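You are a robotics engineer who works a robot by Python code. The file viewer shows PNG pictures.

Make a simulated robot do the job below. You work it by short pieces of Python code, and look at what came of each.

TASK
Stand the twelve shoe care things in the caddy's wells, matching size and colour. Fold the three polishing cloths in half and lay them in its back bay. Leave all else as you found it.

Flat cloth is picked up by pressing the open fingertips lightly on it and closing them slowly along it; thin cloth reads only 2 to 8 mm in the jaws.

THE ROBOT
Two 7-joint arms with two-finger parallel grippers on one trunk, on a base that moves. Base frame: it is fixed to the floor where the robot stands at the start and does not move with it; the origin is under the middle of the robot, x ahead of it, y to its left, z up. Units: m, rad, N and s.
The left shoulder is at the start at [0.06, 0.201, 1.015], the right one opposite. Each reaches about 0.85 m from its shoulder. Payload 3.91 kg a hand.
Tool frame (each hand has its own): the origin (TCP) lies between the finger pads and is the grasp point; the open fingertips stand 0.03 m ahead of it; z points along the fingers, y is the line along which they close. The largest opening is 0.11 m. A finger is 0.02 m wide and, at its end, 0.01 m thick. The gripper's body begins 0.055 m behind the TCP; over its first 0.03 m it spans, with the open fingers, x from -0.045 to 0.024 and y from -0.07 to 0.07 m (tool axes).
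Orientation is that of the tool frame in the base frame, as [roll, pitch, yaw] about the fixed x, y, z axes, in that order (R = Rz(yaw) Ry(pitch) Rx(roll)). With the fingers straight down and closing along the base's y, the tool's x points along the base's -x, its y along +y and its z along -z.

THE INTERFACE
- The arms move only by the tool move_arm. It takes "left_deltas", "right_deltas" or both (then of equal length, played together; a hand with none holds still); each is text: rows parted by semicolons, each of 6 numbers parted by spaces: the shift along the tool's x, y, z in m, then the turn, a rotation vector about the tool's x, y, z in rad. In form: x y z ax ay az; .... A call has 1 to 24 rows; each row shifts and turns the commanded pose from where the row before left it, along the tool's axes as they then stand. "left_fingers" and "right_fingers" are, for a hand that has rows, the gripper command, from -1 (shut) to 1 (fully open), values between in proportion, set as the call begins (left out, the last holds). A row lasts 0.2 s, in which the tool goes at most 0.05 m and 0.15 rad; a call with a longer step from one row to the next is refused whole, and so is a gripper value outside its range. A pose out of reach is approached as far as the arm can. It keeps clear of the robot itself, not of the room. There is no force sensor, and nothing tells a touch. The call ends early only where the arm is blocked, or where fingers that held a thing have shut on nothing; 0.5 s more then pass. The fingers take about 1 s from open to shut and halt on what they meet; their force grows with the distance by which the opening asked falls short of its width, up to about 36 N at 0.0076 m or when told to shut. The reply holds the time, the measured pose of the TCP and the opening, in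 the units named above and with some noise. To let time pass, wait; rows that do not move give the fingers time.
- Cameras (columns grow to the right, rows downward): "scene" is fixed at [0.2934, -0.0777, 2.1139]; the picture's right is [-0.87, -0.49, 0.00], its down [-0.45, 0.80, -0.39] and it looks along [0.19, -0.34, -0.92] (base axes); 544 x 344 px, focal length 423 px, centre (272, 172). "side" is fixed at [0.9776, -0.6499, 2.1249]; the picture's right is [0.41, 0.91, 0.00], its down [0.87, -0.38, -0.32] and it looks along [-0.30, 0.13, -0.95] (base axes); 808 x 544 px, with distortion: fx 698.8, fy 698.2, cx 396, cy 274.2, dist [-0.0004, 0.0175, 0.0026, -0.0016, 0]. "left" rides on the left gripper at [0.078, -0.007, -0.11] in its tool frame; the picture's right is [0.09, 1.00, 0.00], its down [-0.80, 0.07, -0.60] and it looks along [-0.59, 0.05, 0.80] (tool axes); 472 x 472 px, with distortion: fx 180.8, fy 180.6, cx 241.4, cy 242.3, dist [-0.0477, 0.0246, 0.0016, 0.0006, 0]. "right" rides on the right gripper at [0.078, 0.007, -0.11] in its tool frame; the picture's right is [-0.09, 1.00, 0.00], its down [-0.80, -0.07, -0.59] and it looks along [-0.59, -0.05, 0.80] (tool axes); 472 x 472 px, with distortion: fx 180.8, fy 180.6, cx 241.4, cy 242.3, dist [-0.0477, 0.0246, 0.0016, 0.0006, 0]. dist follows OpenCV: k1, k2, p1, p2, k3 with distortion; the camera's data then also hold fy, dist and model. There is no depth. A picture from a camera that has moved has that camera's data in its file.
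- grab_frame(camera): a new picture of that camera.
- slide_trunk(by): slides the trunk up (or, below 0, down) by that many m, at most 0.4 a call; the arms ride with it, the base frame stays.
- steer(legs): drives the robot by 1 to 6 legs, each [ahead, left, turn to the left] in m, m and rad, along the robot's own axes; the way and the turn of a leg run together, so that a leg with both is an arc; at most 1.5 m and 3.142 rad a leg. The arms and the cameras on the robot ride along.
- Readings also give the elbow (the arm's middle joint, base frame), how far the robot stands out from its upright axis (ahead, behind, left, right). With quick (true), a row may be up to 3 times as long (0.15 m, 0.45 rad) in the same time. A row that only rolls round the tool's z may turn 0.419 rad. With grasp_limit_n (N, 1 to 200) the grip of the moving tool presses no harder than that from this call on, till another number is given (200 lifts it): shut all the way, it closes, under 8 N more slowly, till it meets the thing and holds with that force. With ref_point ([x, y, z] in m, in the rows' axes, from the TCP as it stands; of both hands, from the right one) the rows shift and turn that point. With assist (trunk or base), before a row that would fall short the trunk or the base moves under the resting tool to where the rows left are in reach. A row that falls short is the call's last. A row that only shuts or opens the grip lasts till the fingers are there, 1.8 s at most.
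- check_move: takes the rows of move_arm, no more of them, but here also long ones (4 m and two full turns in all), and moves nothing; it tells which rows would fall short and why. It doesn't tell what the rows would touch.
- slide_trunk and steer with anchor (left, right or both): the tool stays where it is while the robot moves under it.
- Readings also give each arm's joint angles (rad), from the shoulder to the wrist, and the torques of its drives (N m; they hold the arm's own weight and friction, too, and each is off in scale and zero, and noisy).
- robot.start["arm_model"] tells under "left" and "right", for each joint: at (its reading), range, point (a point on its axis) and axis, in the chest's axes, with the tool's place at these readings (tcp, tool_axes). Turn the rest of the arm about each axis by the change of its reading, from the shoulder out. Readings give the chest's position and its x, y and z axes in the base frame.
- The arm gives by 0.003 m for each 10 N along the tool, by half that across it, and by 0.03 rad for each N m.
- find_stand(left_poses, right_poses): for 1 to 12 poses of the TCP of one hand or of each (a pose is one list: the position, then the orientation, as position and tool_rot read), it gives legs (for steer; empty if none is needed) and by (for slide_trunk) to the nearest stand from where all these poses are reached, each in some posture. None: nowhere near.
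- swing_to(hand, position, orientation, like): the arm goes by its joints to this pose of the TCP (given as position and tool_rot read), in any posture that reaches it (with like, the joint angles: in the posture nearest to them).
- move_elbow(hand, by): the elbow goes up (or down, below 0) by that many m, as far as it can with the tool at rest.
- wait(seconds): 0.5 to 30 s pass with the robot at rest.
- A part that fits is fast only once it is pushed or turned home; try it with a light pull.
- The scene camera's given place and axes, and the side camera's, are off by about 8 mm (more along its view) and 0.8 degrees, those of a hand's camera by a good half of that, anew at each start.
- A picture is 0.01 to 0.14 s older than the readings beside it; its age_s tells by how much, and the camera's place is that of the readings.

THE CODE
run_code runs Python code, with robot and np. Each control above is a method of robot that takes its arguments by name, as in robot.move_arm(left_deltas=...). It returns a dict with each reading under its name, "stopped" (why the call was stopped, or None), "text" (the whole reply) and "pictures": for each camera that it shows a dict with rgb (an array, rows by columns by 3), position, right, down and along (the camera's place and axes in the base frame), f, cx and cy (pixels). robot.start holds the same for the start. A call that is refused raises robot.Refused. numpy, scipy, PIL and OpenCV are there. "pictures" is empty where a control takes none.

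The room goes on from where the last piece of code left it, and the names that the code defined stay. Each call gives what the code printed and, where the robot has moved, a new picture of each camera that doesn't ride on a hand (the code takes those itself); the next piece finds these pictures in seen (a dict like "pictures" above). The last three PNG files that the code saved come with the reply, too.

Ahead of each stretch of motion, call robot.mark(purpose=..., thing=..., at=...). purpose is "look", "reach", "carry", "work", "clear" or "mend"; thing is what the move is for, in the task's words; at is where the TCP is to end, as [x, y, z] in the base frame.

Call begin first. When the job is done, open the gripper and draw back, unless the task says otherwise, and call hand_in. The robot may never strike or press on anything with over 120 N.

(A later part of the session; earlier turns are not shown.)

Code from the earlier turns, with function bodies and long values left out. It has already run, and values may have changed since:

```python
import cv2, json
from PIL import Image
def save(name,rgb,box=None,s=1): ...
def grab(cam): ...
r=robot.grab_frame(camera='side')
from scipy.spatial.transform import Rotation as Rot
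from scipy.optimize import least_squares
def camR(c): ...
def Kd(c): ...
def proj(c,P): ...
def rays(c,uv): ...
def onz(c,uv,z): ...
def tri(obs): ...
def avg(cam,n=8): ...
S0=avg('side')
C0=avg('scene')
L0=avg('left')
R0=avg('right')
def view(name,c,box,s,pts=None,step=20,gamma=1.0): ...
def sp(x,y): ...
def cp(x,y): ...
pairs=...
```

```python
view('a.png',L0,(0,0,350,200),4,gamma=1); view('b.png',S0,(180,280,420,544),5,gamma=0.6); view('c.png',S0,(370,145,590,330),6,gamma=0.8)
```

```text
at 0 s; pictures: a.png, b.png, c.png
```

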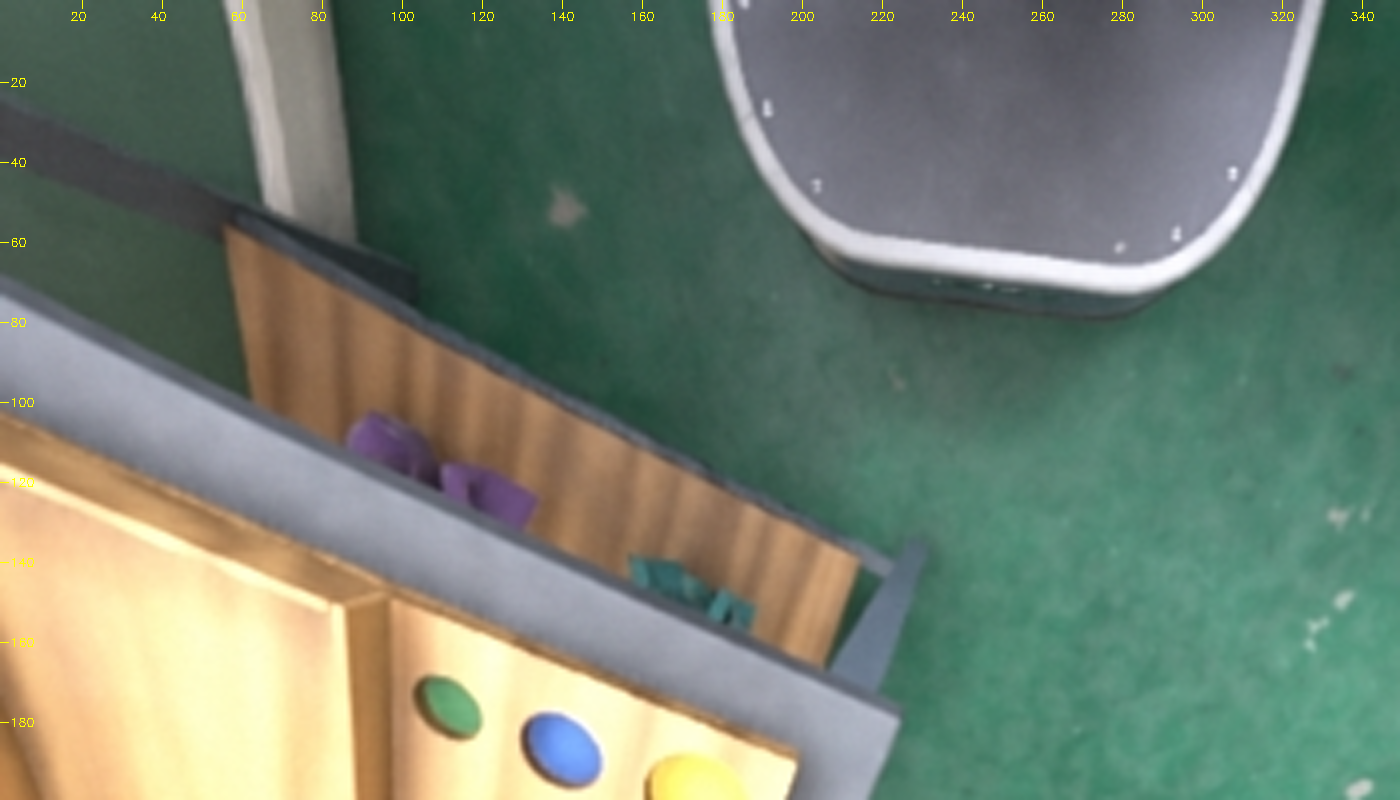

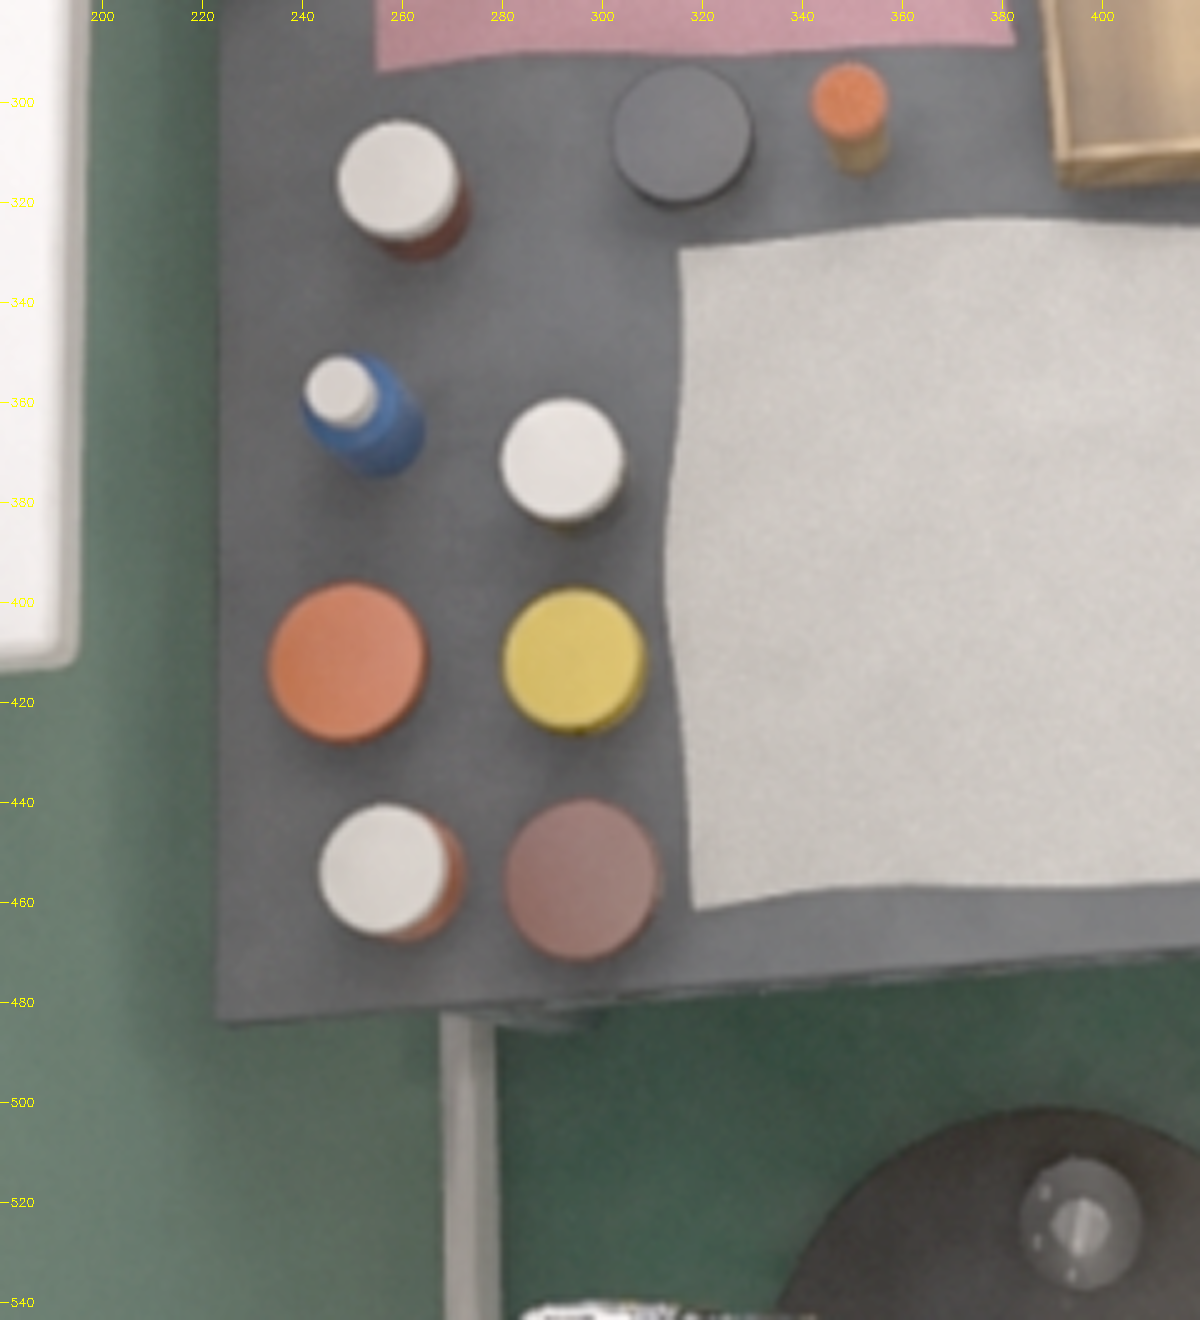

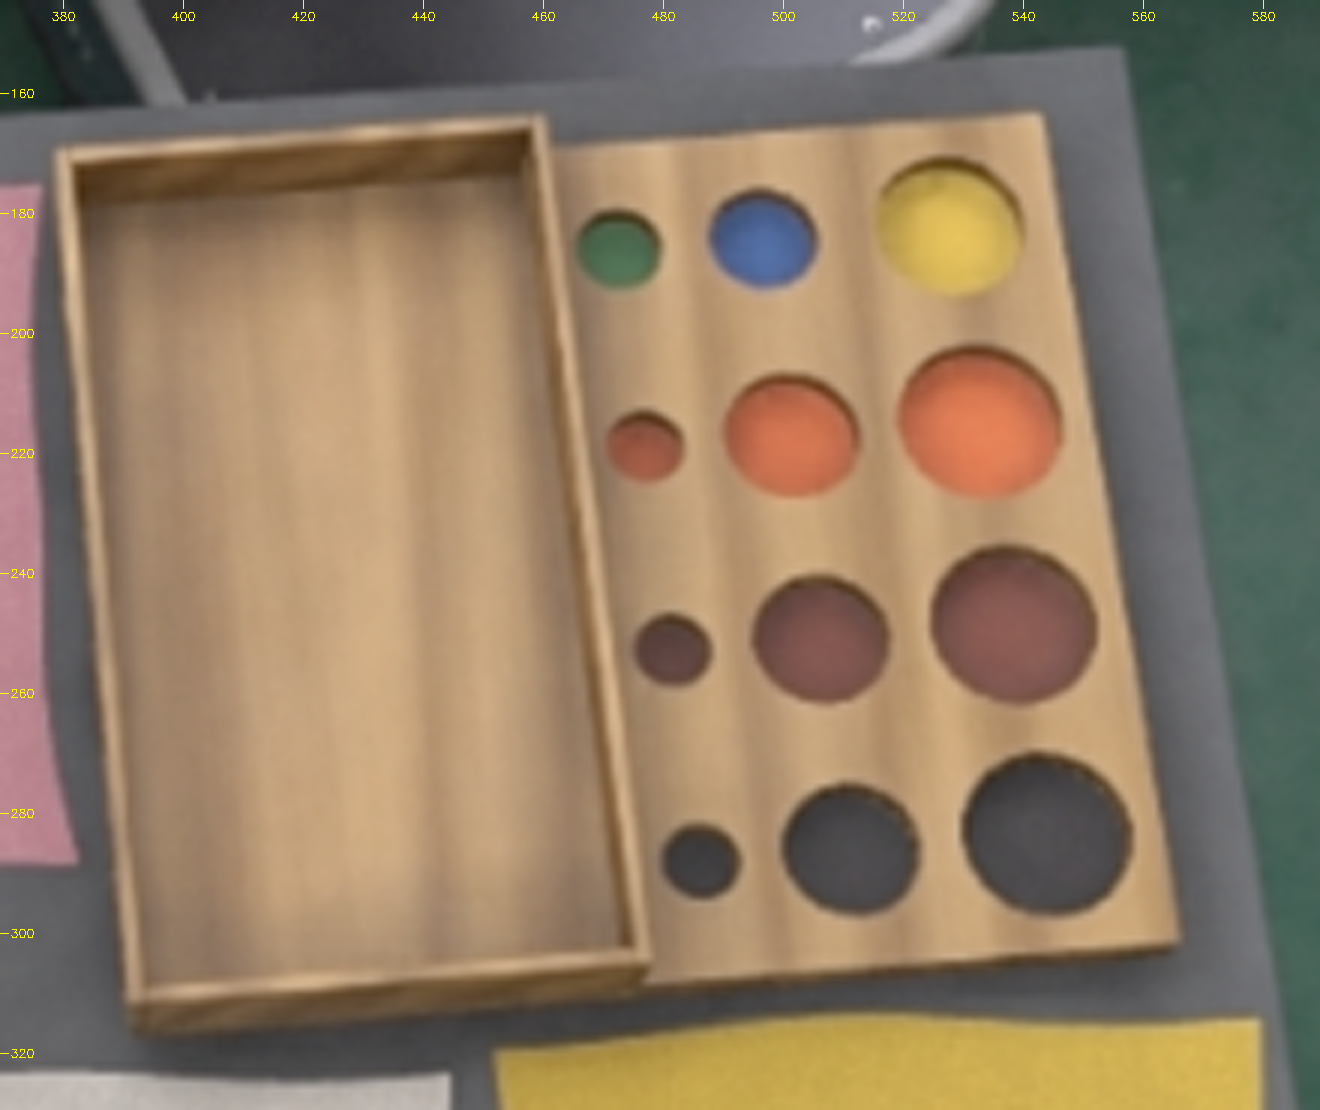

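```python
def vp(box,s): return lambda x,y: np.array([box[0]+(x+.5)/s-.5, box[1]+(y+.5)/s-.5])
lp=vp((0,60),4); rp=vp((160,0),4)
obs={k:{'S':sp(*a),**({'C':cp(*b)} if b else {})} for k,(a,b) in pairs.items()}
for k,p in {'t_nl':(901,480),'c_nl':(797,521),'b_nl':(345,366),'b_fl':(371,853),'b_fr':(31,770),'W_g':(449,467),'W_bl':(561,510),'W_o1':(444,601),'W_b1':(440,709),'W_o2':(546,635)}.items(): obs[k]['L']=lp(*p)
for k,p in {'t_nl':(1132,1031),'t_nr':(88,780),'p4':(202,845),'c_nl':(1062,1077),'W_y':(972,1101),'dk':(127,912),'g':(83,998)}.items(): obs[k]['R']=rp(*p)
cams0={'S':S0,'C':C0,'L':L0,'R':R0}
def corr(c,d):
    c=dict(c); M=camR(c); c['position']=np.array(c['position'])+d[:3]@M
    M2=Rot.from_rotvec(d[3:]).as_matrix()@M; c['right'],c['down'],c['along']=M2; return c
keys=list(obs)
P0=np.array([tri([(cams0[c],uv) for c,uv in obs[k].items()])[0] for k in keys])
groups={'table':[k for k in keys if k[:2]=='t_'],'cloth':[k for k in keys if k[0] in 'ywp' and k[1].isdigit()],'deck':[k for k in keys if k[:2] in('W_','c_')],'bay':[k for k in keys if k[:2]=='b_']}
sig={'S':[.005,.005,.01,.008,.008,.008],'C':[.005,.005,.01,.008,.008,.008],'L':[.003,.003,.005,.005,.005,.005],'R':[.003,.003,.005,.005,.005,.005]}
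def res(x):
    cs={n:corr(cams0[n],x[6*i:6*i+6]) for i,n in enumerate('SCLR')}
    P=x[24:].reshape(-1,3); r=[x[6*i:6*i+6]/sig[n] for i,n in enumerate('SCLR')]
    for n in 'SCLR':
        idx=[i for i,k in enumerate(keys) if n in obs[k]]
        r.append(((proj(cs[n],P[idx])-np.array([obs[keys[i]][n] for i in idx]))/0.4).ravel())
    for g,ks in groups.items():
        z=P[[keys.index(k) for k in ks],2]; r.append((z-z.mean())/0.0003)
    return np.concatenate(r)
sol=least_squares(res,np.r_[np.zeros(24),P0.ravel()],loss='soft_l1')
print(sol.cost,sol.x[:24].reshape(4,6))
cams1={n:corr(cams0[n],sol.x[6*i:6*i+6]) for i,n in enumerate('SCLR')}
PT=dict(zip(keys,sol.x[24:].reshape(-1,3)))
d=PT['t_fr']-PT['t_nr']+PT['t_fl']-PT['t_nl']; TH=np.arctan2(d[1],d[0]); print('table yaw',TH,np.degrees(TH))
U=np.array([np.cos(TH),np.sin(TH),0]); V=np.array([-np.sin(TH),np.cos(TH),0]); RT=np.array([U,V,[0,0,1]])
for k in keys: print(k,PT[k],RT@PT[k],{n:round(float(np.linalg.norm(proj(cams1[n],PT[k])[0]-uv)),1) for n,uv in obs[k].items()})
```

```text
31.962331426504704 [[-0.0011  0.0043 -0.0136  0.0142 -0.0115 -0.0027]
 [ 0.0076  0.0048  0.0034  0.0264  0.0036 -0.0012]
 [-0.0008  0.0001  0.0005  0.0005 -0.0019  0.002 ]
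 [ 0.0018  0.0006 -0.0006  0.0007  0.0003 -0.0004]]
table yaw -0.35082667663683736 -20.100887911891665
t_nl [ 0.4805 -0.0312  0.7944] [0.4619 0.1358 0.7944] {'S': 0.3, 'L': 0.1, 'R': 0.4}
t_fl [ 1.0729 -0.2492  0.7944] [1.0932 0.1347 0.7944] {'S': 0.1, 'C': 0.3}
t_fr [ 0.83   -0.9159  0.7944] [ 1.0942 -0.5748  0.7944] {'S': 0.2, 'C': 1.2}
t_nr [ 0.2388 -0.7008  0.7944] [ 0.4651 -0.576   0.7944] {'S': 0.2, 'C': 0.2, 'R': 0.1}
y1 [ 0.8178 -0.1634  0.796 ] [0.8241 0.1276 0.796 ] {'S': 0.2, 'C': 0.3}
y2 [ 1.0509 -0.2532  0.796 ] [1.0739 0.1234 0.796 ] {'S': 0.1, 'C': 0.2}
y3 [ 0.9576 -0.49    0.796 ] [ 1.0677 -0.131   0.796 ] {'S': 0.1, 'C': 0.2}
w2 [ 0.9587 -0.5064  0.796 ] [ 1.0744 -0.1461  0.796 ] {'S': 0.1, 'C': 0.3}
w3 [ 0.8657 -0.7424  0.796 ] [ 1.0681 -0.3996  0.796 ] {'S': 0.1, 'C': 0.2}
w4 [ 0.6319 -0.6531  0.796 ] [ 0.8179 -0.3962  0.796 ] {'S': 0.1, 'C': 0.3}
w1 [ 0.7256 -0.4175  0.796 ] [ 0.8249 -0.1427  0.796 ] {'S': 0.2, 'C': 0.6}
p1 [ 0.3743 -0.4093  0.7959] [ 0.4922 -0.2558  0.7959] {'S': 0.3, 'C': 0.4}
p2 [ 0.6078 -0.4993  0.796 ] [ 0.7423 -0.2601  0.796 ] {'S': 0.2, 'C': 0.7}
p3 [ 0.5149 -0.7351  0.796 ] [ 0.7361 -0.5134  0.796 ] {'S': 0.1, 'C': 0.2}
p4 [ 0.2816 -0.6455  0.796 ] [ 0.4863 -0.5094  0.796 ] {'S': 0.2, 'C': 0.4, 'R': 0.4}
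c_nl [ 0.4989 -0.0799  0.8122] [0.496  0.0964 0.8122] {'S': 0.3, 'C': 0.9, 'L': 0.5, 'R': 1.0}
c_fl [ 0.7853 -0.1813  0.8122] [0.7998 0.0996 0.8122] {'S': 0.1, 'C': 0.1}
b_nl [ 0.4396 -0.2489  0.8371] [ 0.4984 -0.0827  0.8371] {'S': 0.2, 'C': 0.4, 'L': 0.3}
b_fl [ 0.7252 -0.3504  0.837 ] [ 0.8015 -0.0798  0.837 ] {'S': 0.6, 'C': 0.9, 'L': 0.4}
b_fr [ 0.6698 -0.5081  0.8371] [ 0.8036 -0.2469  0.8371] {'S': 0.2, 'C': 0.3, 'L': 0.0}
b_nr [ 0.3835 -0.4069  0.8371] [ 0.5    -0.2503  0.8371] {'S': 0.2, 'C': 0.4}
W_y [ 0.524  -0.1298  0.8122] [0.5367 0.0582 0.8122] {'S': 0.2, 'C': 0.2, 'R': 0.3}
W_bl [ 0.5022 -0.1913  0.8122] [ 0.5373 -0.0071  0.8122] {'S': 0.2, 'C': 0.1, 'L': 0.1}
W_g [ 0.4858 -0.2388  0.8122] [ 0.5383 -0.0573  0.8122] {'S': 0.3, 'C': 0.2, 'L': 0.2}
W_o3 [ 0.5945 -0.1545  0.8122] [0.6114 0.0592 0.8122] {'S': 0.0, 'C': 0.0}
W_o2 [ 0.5723 -0.2155  0.8122] [ 0.6115 -0.0057  0.8122] {'S': 0.1, 'C': 0.1, 'L': 0.1}
W_o1 [ 0.5559 -0.2639  0.8122] [ 0.6127 -0.0567  0.8122] {'S': 0.1, 'C': 0.1, 'L': 0.1}
W_b3 [ 0.6648 -0.1787  0.8123] [0.6857 0.0607 0.8123] {'S': 0.1, 'C': 0.2}
W_b2 [ 0.6427 -0.2408  0.8123] [ 0.6863 -0.0052  0.8123] {'S': 0.1, 'C': 0.3}
W_b1 [ 0.6259 -0.2885  0.8123] [ 0.6869 -0.0559  0.8123] {'S': 0.3, 'C': 0.2, 'L': 0.3}
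W_k3 [ 0.7343 -0.2034  0.8123] [0.7595 0.0614 0.8123] {'S': 0.1, 'C': 0.2}
W_k2 [ 0.7128 -0.2655  0.8123] [ 0.7607 -0.0043  0.8123] {'S': 0.2, 'C': 0.4}
W_k1 [ 0.6962 -0.3127  0.8123] [ 0.7613 -0.0544  0.8123] {'S': 0.2, 'C': 0.4}
dk [ 0.2848 -0.6753  0.8603] [ 0.4995 -0.5363  0.8603] {'S': 0.3, 'C': 0.7, 'R': 0.1}
g [ 0.3304 -0.7095  0.8682] [ 0.5541 -0.5527  0.8682] {'S': 0.2, 'C': 0.4, 'R': 0.1}
db [ 0.4432 -0.7574  0.8665] [ 0.6765 -0.559   0.8665] {'S': 0.1, 'C': 0.1}
do [ 0.6222 -0.573   0.8667] [ 0.7813 -0.3243  0.8667] {'S': 0.1, 'C': 0.3}
tk [ 0.5955 -0.6354  0.821 ] [ 0.7776 -0.392   0.821 ] {'S': 0.1, 'C': 0.2}
jb [ 0.5753 -0.7405  0.8459] [ 0.7947 -0.4977  0.8459] {'S': 0.1, 'C': 0.3}
bl [ 0.6516 -0.7851  0.881 ] [ 0.8817 -0.5133  0.881 ] {'S': 0.0, 'C': 0.0}
jk [ 0.7007 -0.7232  0.847 ] [ 0.9066 -0.4384  0.847 ] {'S': 0.0, 'C': 0.1}
to [ 0.7332 -0.8248  0.8225] [ 0.972  -0.5226  0.8225] {'S': 0.1, 'C': 0.2}
ty [ 0.7671 -0.7478  0.8268] [ 0.9774 -0.4386  0.8268] {'S': 0.1, 'C': 0.3}
jo [ 0.8123 -0.835   0.8461] [ 1.0497 -0.505   0.8461] {'S': 0.1, 'C': 0.2}
tb [ 0.841  -0.7748  0.8216] [ 1.0561 -0.4386  0.8216] {'S': 0.1, 'C': 0.1}
at 0 s; pictures: none, as the robot has not moved
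```

```python
S,C,L,R=[cams1[n] for n in 'SCLR']
T=lambda P:np.array(P)@RT.T
print('LR only',tri([(L0,obs['t_nl']['L']),(R0,obs['t_nl']['R'])]),tri([(L0,obs['c_nl']['L']),(R0,obs['c_nl']['R'])]))
l2=vp((0,0),4); s2=vp((180,0),3); c2=vp((150,0),3); sf=vp((0,0),2)
print('leg feet',T(onz(L,[l2(920,540),l2(418,275)],0)),T(onz(R,[rp(645,705),rp(250,592)],0)))
P,e=tri([(L,l2(859,563)),(R,rp(686,764))]); print('shelf corner l',T(P),e)
P,e=tri([(L,l2(224,228)),(R,rp(246,634))]); print('shelf corner r',T(P),e)
P,e=tri([(L,l2(566,210)),(R,rp(386,519))]); print('floor spot',P,e)
P,e=tri([(L,l2(1232,174)),(S,s2(1058,376))]); print('base screw',P,e); zb=P[2]
print('base outline L',onz(L,[l2(*p) for p in[(712,10),(745,150),(810,232),(870,265),(1000,283),(1130,295),(1220,255),(1285,150),(1322,10)]],zb))
print('base outline S',onz(S,[s2(*p) for p in[(640,172),(570,220),(550,275),(560,320),(645,485),(1030,462),(1084,380),(1070,325),(965,148)]],zb))
print('bench leg',T(onz(S,[s2(424,177),s2(461,176),sf(1500,70),sf(1522,70)],0)))
print('skirting',T(onz(S,[s2(272,140),s2(277,500),sf(558,1080)],0)))
P,e=tri([(S,sf(388,826)),(C,c2(343,30))]); print('sill corner',T(P),e); zs=P[2]
print('sill edge',T(onz(S,[sf(401,20),sf(396,400),sf(388,800),sf(299,826)],zs)))
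P,e=tri([(S,sf(1099,25)),(S,sf(1099,26))]) if 0 else (0,0)
print('fan base',T(onz(S,[sf(785,1003),sf(676,1080),sf(885,1080)],0.03)))
for z in(1.0,1.1,1.2,1.3): print('fan rim',z,T(onz(C,[cp(250,152),cp(420,95),cp(60,100)],z)),T(onz(S,[sf(610,1083)],z)))
for z in(0.8,0.85,0.9): print('chest front',z,onz(S,[s2(680,130),s2(900,112),s2(1100,35)],z))
print('fingertips side', proj(S,[[.446,-.0019-.06,1.007],[.1823,-.5678+.06,1.026],[.1823,-.5678-.06,1.026]]), s2(1146,282),s2(319,182),s2(130,249))
```

```text
LR only (array([ 0.4803, -0.031 ,  0.7923]), [0.19239120144422253, 0.14436626725050192]) (array([ 0.5004, -0.0799,  0.8106]), [0.9451542488222028, 0.666309067185556])
leg feet [[ 0.4729  0.1043  0.    ]
 [ 0.4763 -0.5284  0.    ]] [[ 0.4812  0.0869  0.    ]
 [ 0.4852 -0.5531  0.    ]]
shelf corner l [0.495  0.0552 0.2488] [0.03450451002266619, 0.029279608776622505]
shelf corner r [ 0.4932 -0.5354  0.2429] [0.8598346336173965, 0.5348037745850869]
floor spot [ 0.1924 -0.4833 -0.0169] [0.04819325265401129, 0.034202435118955585]
base screw [0.1548 0.2041 0.2313] [0.03224501355154414, 0.028505377389860427]
base outline L [[ 0.1127 -0.2364  0.2313]
 [ 0.1791 -0.2195  0.2313]
 [ 0.2222 -0.1661  0.2313]
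 [ 0.2387 -0.1117  0.2313]
 [ 0.2399  0.0098  0.2313]
 [ 0.2371  0.133   0.2313]
 [ 0.2035  0.2093  0.2313]
 [ 0.1385  0.2449  0.2313]
 [ 0.0717  0.2457  0.2313]]
base outline S [[-0.2446 -0.0894  0.2313]
 [-0.22   -0.1815  0.2313]
 [-0.1671 -0.2275  0.2313]
 [-0.1134 -0.2394  0.2313]
 [ 0.0962 -0.2371  0.2313]
 [ 0.2311  0.1315  0.2313]
 [ 0.1698  0.2264  0.2313]
 [ 0.1064  0.2436  0.2313]
 [-0.1316  0.2422  0.2313]]
bench leg [[-0.3723 -0.4123  0.    ]
 [-0.3708 -0.3683  0.    ]
 [-0.3743  1.1521  0.    ]
 [-0.3717  1.1923  0.    ]]
skirting [[-0.436  -0.5916  0.    ]
 [ 0.0441 -0.5942  0.    ]
 [ 1.2268 -0.5944  0.    ]]
sill corner [ 1.0057 -0.5494  1.1139] [1.9024210153944645, 0.9088560607724719]
sill edge [[ 0.3073 -0.5477  1.1139]
 [ 0.6716 -0.5466  1.1139]
 [ 0.9881 -0.5471  1.1139]
 [ 1.002  -0.6102  1.1139]]
fan base [[ 1.147  -0.2649  0.03  ]
 [ 1.2381 -0.4249  0.03  ]
 [ 1.2599 -0.1315  0.03  ]]
fan rim 1.0 [[ 1.131  -0.1606  1.    ]
 [ 1.0873 -0.2915  1.    ]
 [ 1.2688 -0.0751  1.    ]] [[ 1.1958 -0.4062  1.    ]]
fan rim 1.1 [[ 1.0556 -0.1439  1.1   ]
 [ 1.0158 -0.2631  1.1   ]
 [ 1.181  -0.0662  1.1   ]] [[ 1.1918 -0.3947  1.1   ]]
fan rim 1.2 [[ 0.9802 -0.1273  1.2   ]
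 [ 0.9444 -0.2346  1.2   ]
 [ 1.0931 -0.0572  1.2   ]] [[ 1.1877 -0.3833  1.2   ]]
fan rim 1.3 [[ 0.9048 -0.1106  1.3   ]
 [ 0.8729 -0.2061  1.3   ]
 [ 1.0053 -0.0483  1.3   ]] [[ 1.1837 -0.3718  1.3   ]]
chest front 0.8 [[ 0.1007 -0.2152  0.8   ]
 [ 0.1531 -0.056   0.8   ]
 [ 0.1522  0.1163  0.8   ]]
chest front 0.85 [[ 0.1338 -0.2316  0.85  ]
 [ 0.1843 -0.0784  0.85  ]
 [ 0.1833  0.0875  0.85  ]]
chest front 0.9 [[ 0.1669 -0.2481  0.9   ]
 [ 0.2154 -0.1008  0.9   ]
 [ 0.2145  0.0587  0.9   ]]
fingertips side [[560.173   88.9087]
 [284.4509  54.7219]
 [223.3882  77.1489]] [561.6667  93.6667] [286.      60.3333] [223.      82.6667]
at 0 s; pictures: none, as the robot has not moved
```

```python
view('a.png',R0,(0,0,200,400),3); view('b.png',S0,(130,330,250,440),8); view('c.png',C0,(240,0,340,70),10)
def vz(c,uv):
    p=T(c['position']); d=T(rays(c,uv)); return p[1:],d[:,1]/d[:,2]
print('R top edge',vz(R,[(5,68),(30,130),(55,200),(80,268)]))
print('R bottom edge',vz(R,[(48,2),(67,80),(90,180),(113,272)]))
print('S edge',vz(S,[sf(401,20),sf(396,400),sf(388,800)]))
print('C edge',vz(C,[c2(400,83),c2(700,350),c2(1150,762)]), vz(C,[c2(400,95),c2(700,365),c2(1150,785)]))
```

```text
R top edge (array([-0.4888,  1.1673]), array([0.9312, 0.9491, 0.9681, 0.9739]))
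R bottom edge (array([-0.4888,  1.1673]), array([0.7054, 0.7273, 0.7391, 0.7256]))
S edge (array([-0.276 ,  2.1363]), array([0.2657, 0.2647, 0.2652]))
C edge (array([0.0241, 2.1089]), array([0.5787, 0.5851, 0.5854])) (array([0.0241, 2.1089]), array([0.5691, 0.5742, 0.5706]))
at 0 s; pictures: a.png, b.png, c.png
```

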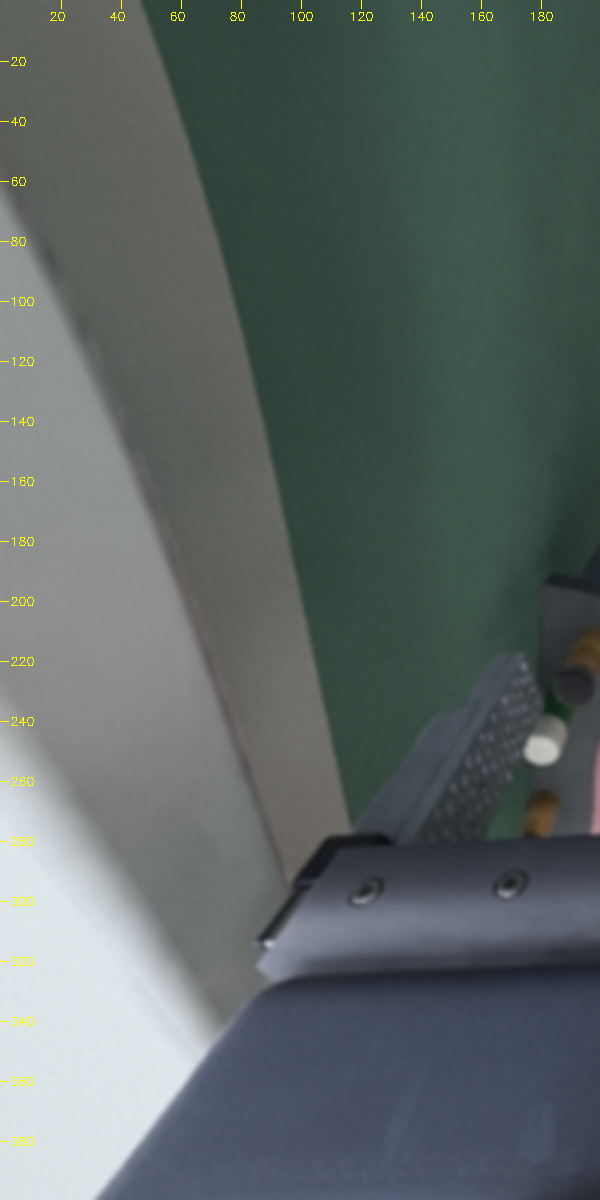

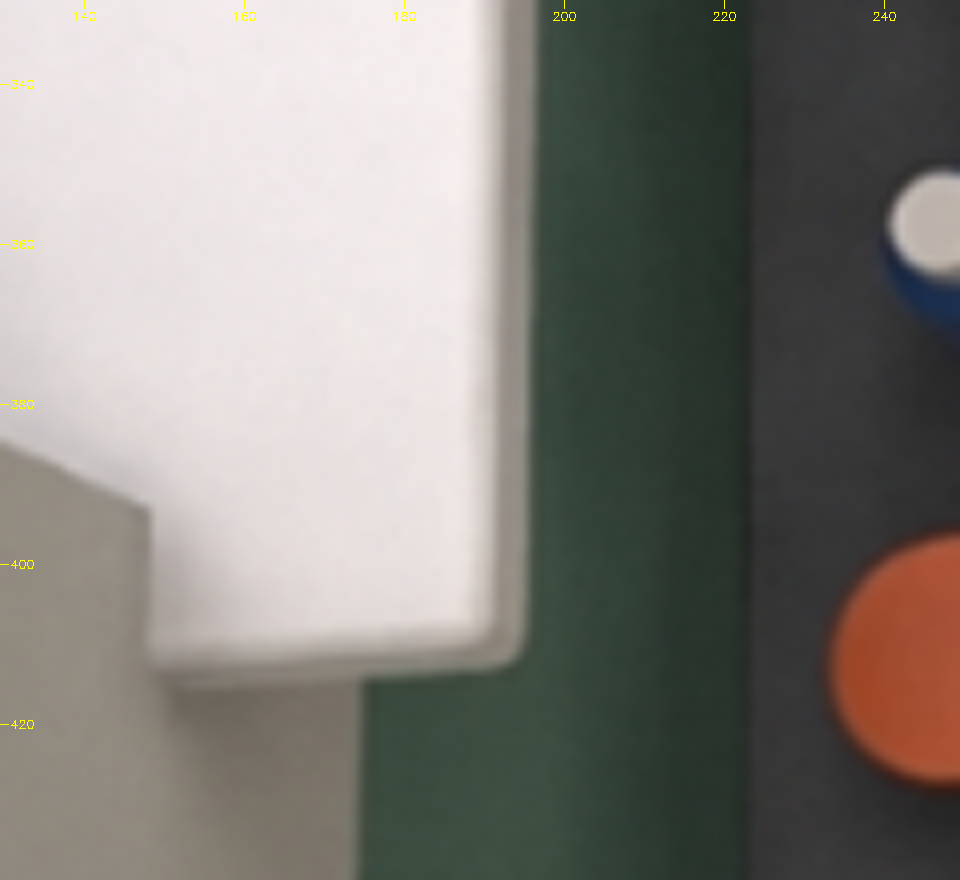

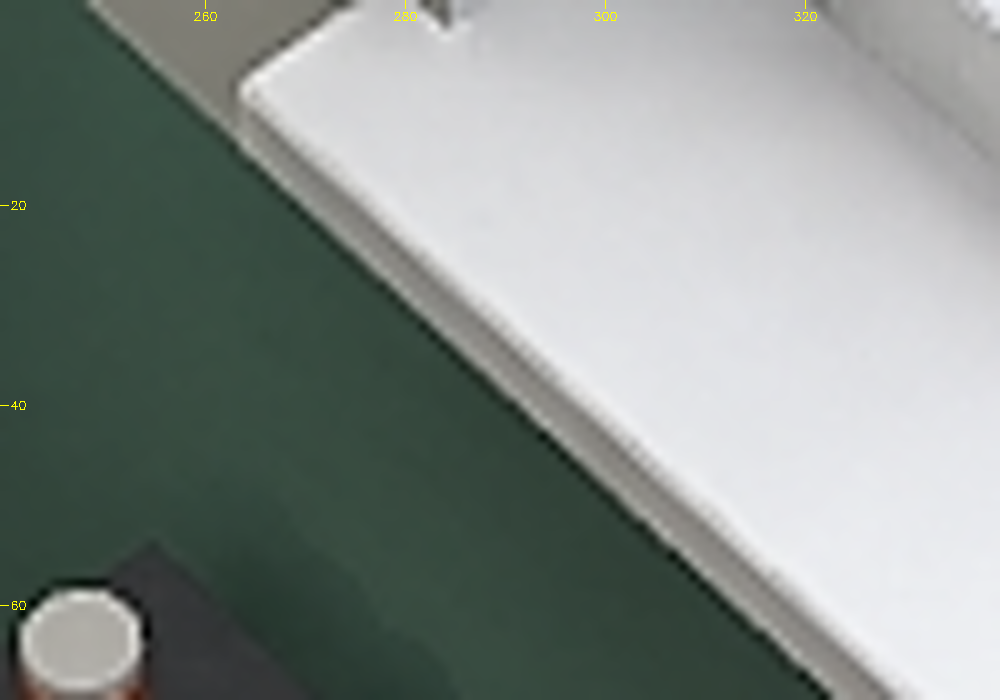

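```python
from scipy.ndimage import map_coordinates, gaussian_filter
def circ(ctr,r,ang): return np.array(ctr)+r*np.c_[np.cos(ang),np.sin(ang),0*ang]
def sample(img,pts):
    return np.stack([map_coordinates(img[...,k],[pts[...,1],pts[...,0]],order=3,mode='nearest',prefilter=False) for k in range(3)],-1)
from scipy.ndimage import spline_filter
def prep(c):
    if '_sp' not in c: c['_sp']=np.stack([spline_filter(c['rgb'][...,k].astype(float)) for k in range(3)],-1)
    return c['_sp']
def edges(c,p,nrm,w=2.5):
    t=np.arange(-w-.5,w+.51,0.1); pts=p[:,None,:]+nrm[:,None,:]*t[None,:,None]
    s=sample(prep(c),pts); g=np.linalg.norm(s[:,10:]-s[:,:-10],axis=2); tt=t[5:-5]
    i=g.argmax(1); return p+nrm*tt[i][:,None], g.max(1), (i>0)&(i<len(tt)-1)
def circ_edges(c,ctr,r,w=2.5,ang=None):
    if ang is None: ang=np.linspace(0,2*np.pi,72,endpoint=False)
    p=proj(c,circ(ctr,r,ang)); tg=proj(c,circ(ctr,r,ang+.01))-p; n=np.c_[tg[:,1],-tg[:,0]]; n/=np.linalg.norm(n,axis=1,keepdims=True)
    e,g,ok=edges(c,p,n,w); H,W=c['rgb'].shape[:2]
    ok&=(e[:,0]>2)&(e[:,0]<W-3)&(e[:,1]>2)&(e[:,1]<H-3)
    return e[ok],g[ok],ang[ok]
def fit_circ(c,ctr,r,w=2.5,fixr=False,gmin=6,ang=None):
    ctr=np.array(ctr,float)
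    for ww in (w,max(1.2,w*.6),1.2):
        e,g,a=circ_edges(c,ctr,r,ww,ang); e=e[g>gmin]
        Q=onz(c,e,ctr[2])[:,:2]; sc=np.linalg.norm(ctr-c['position'])/c['f']
        f=lambda x:(np.linalg.norm(Q-x[:2],axis=1)-(r if fixr else x[2]))/sc
        s=least_squares(f,[ctr[0],ctr[1],r],loss='cauchy',f_scale=0.3,x_scale=0.001)
        ctr[:2]=s.x[:2]; r=r if fixr else s.x[2]
    rr=f(s.x); return ctr,r,e[np.abs(rr)<0.7],np.median(np.abs(rr))
R0s={'W_y':.025,'W_bl':.018,'W_g':.0145,'W_o3':.0275,'W_b3':.0275,'W_k3':.0275,'W_o2':.0225,'W_b2':.0225,'W_k2':.0225,'W_o1':.0125,'W_b1':.0125,'W_k1':.0125,
'dk':.0125,'db':.0125,'do':.0135,'g':.013,'tk':.027,'to':.028,'tb':.028,'ty':.025,'jb':.022,'jk':.022,'jo':.022,'bl':.012}
allp=[]
FS={}
for k,r in R0s.items():
    c1,r1,e,m=fit_circ(S,PT[k],r,2.0); allp+=list(e); FS[k]=(c1,r1)
    c2_,r2,e2,m2=fit_circ(C,PT[k],r,1.5)
    print(k,T(c1),'D %.1f'%(2000*r1),len(e),'%.2f'%m,'| scene',T(c2_),'D %.1f'%(2000*r2),len(e2),'%.2f'%m2)
view('a.png',S,(210,150,590,480),4,allp)
```

```text
W_y [0.5364 0.0583 0.8122] D 52.7 72 0.10 | scene [0.5373 0.0585 0.8122] D 53.4 53 0.19
W_bl [ 0.5373 -0.0072  0.8122] D 38.1 72 0.10 | scene [ 0.5378 -0.0067  0.8122] D 38.7 72 0.09
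W_g [ 0.538  -0.0577  0.8122] D 30.2 72 0.09 | scene [ 0.5386 -0.057   0.8122] D 30.7 72 0.09
W_o3 [0.6109 0.0592 0.8122] D 57.3 72 0.09 | scene [0.6115 0.0599 0.8122] D 58.1 72 0.09
W_b3 [0.6853 0.0603 0.8123] D 57.2 72 0.09 | scene [0.686  0.0609 0.8123] D 57.7 72 0.10
W_k3 [0.7597 0.0612 0.8123] D 57.1 72 0.10 | scene [0.7605 0.0618 0.8123] D 57.2 72 0.10
W_o2 [ 0.6117 -0.0062  0.8122] D 46.6 72 0.10 | scene [ 0.6122 -0.0056  0.8122] D 47.1 72 0.10
W_b2 [ 0.6861 -0.0052  0.8123] D 46.3 72 0.09 | scene [ 0.6868 -0.0046  0.8123] D 46.5 72 0.09
W_k2 [ 0.7605 -0.0042  0.8123] D 46.1 72 0.10 | scene [ 0.7614 -0.0038  0.8123] D 46.2 72 0.10
W_o1 [ 0.6123 -0.0567  0.8122] D 26.6 72 0.10 | scene [ 0.6131 -0.0561  0.8122] D 26.9 71 0.10
W_b1 [ 0.6867 -0.0556  0.8123] D 26.1 72 0.09 | scene [ 0.6872 -0.0551  0.8123] D 26.1 72 0.09
W_k1 [ 0.7612 -0.0545  0.8123] D 26.2 72 0.09 | scene [ 0.7622 -0.0539  0.8123] D 26.2 72 0.10
dk [ 0.4986 -0.537   0.8603] D 26.8 72 0.10 | scene [ 0.5003 -0.5363  0.8603] D 26.4 67 0.11
db [ 0.6784 -0.5586  0.8665] D 26.1 61 0.11 | scene [ 0.6758 -0.5576  0.8665] D 27.0 72 0.19
do [ 0.7813 -0.3246  0.8667] D 27.8 72 0.09 | scene [ 0.7802 -0.324   0.8667] D 27.9 63 0.21
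g [ 0.5525 -0.5543  0.8682] D 26.4 72 0.10 | scene [ 0.5532 -0.5534  0.8682] D 26.8 70 0.11
tk [ 0.7774 -0.3923  0.821 ] D 52.8 72 0.10 | scene [ 0.7774 -0.3919  0.821 ] D 55.4 61 0.11
to [ 0.9714 -0.5231  0.8225] D 55.6 72 0.09 | scene [ 0.9709 -0.5213  0.8225] D 56.2 72 0.10
tb [ 1.0559 -0.4388  0.8216] D 54.2 72 0.10 | scene [ 1.0559 -0.4376  0.8216] D 55.3 71 0.11
ty [ 0.9771 -0.4392  0.8268] D 49.4 71 0.09 | scene [ 0.9761 -0.4379  0.8268] D 49.6 72 0.10
jb [ 0.794  -0.4987  0.8459] D 43.1 68 0.10 | scene [ 0.7938 -0.4975  0.8459] D 43.5 61 0.11
jk [ 0.9063 -0.4386  0.847 ] D 43.6 71 0.09 | scene [ 0.9049 -0.4367  0.847 ] D 44.3 57 0.10
jo [ 1.0488 -0.5061  0.8461] D 43.4 72 0.09 | scene [ 1.0493 -0.5051  0.8461] D 43.4 72 0.10
bl [ 0.8814 -0.5143  0.881 ] D 22.3 67 0.10 | scene [ 0.8817 -0.5132  0.881 ] D 22.1 72 0.10
at 0 s; pictures: a.png
```

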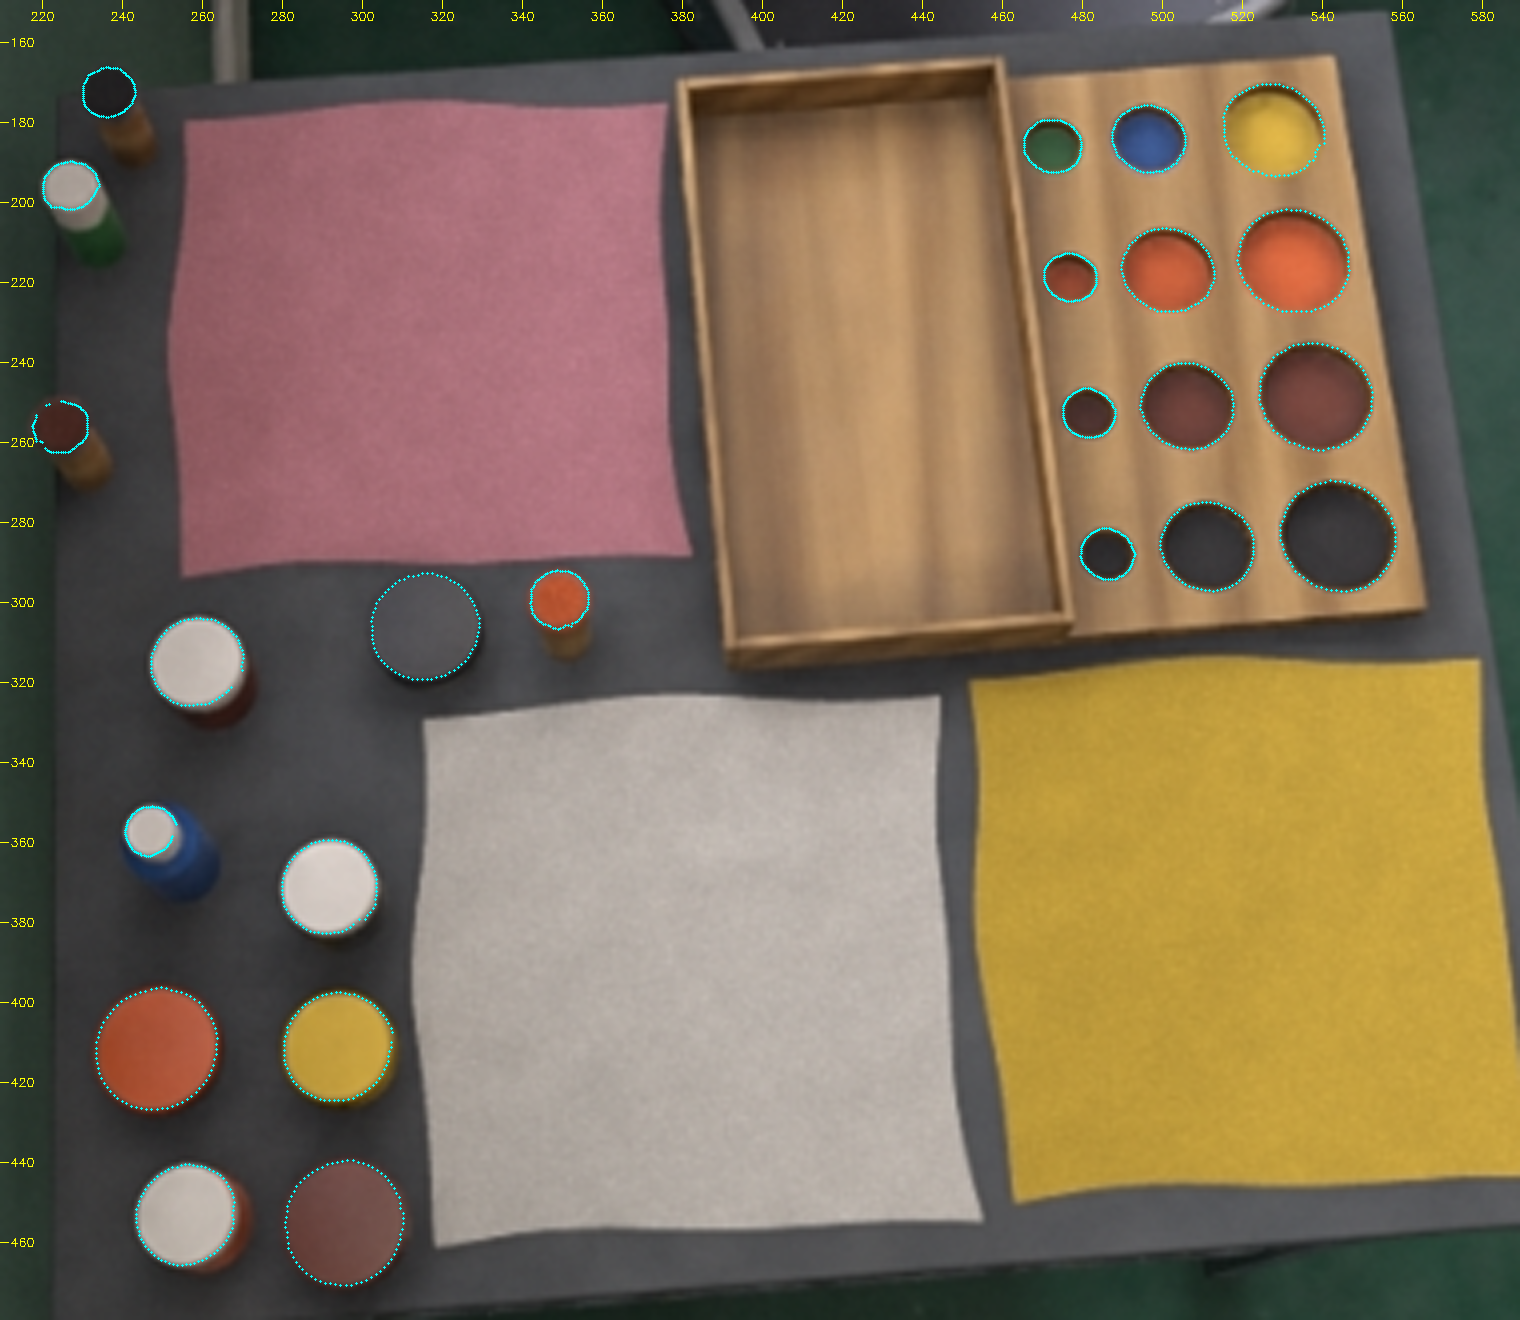

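```python
view('a.png',S0,(195,0,300,95),10,gamma=0.6); view('b.png',C0,(370,130,460,220),10,gamma=0.6); view('c.png',S0,(545,0,670,105),9,gamma=0.6)
ps=[grab('right') for _ in range(8)]
print(np.array([p['position'] for p in ps])); print(np.array([p['along'] for p in ps])); print([p['age_s'] for p in ps])
```

```text
[[ 0.1043 -0.5606  1.1664]
 [ 0.1043 -0.5606  1.1664]
 [ 0.1043 -0.5606  1.1664]
 [ 0.1043 -0.5606  1.1664]
 [ 0.1043 -0.5606  1.1664]
 [ 0.1043 -0.5606  1.1664]
 [ 0.1043 -0.5606  1.1664]
 [ 0.1043 -0.5606  1.1664]]
[[ 0.5903 -0.053  -0.8055]
 [ 0.5903 -0.053  -0.8055]
 [ 0.5903 -0.053  -0.8055]
 [ 0.5903 -0.053  -0.8055]
 [ 0.5903 -0.053  -0.8055]
 [ 0.5903 -0.053  -0.8055]
 [ 0.5903 -0.053  -0.8055]
 [ 0.5903 -0.053  -0.8055]]
[0.015, 0.015, 0.015, 0.015, 0.015, 0.015, 0.015, 0.015]
at 0 s; pictures: a.png, b.png, c.png
```

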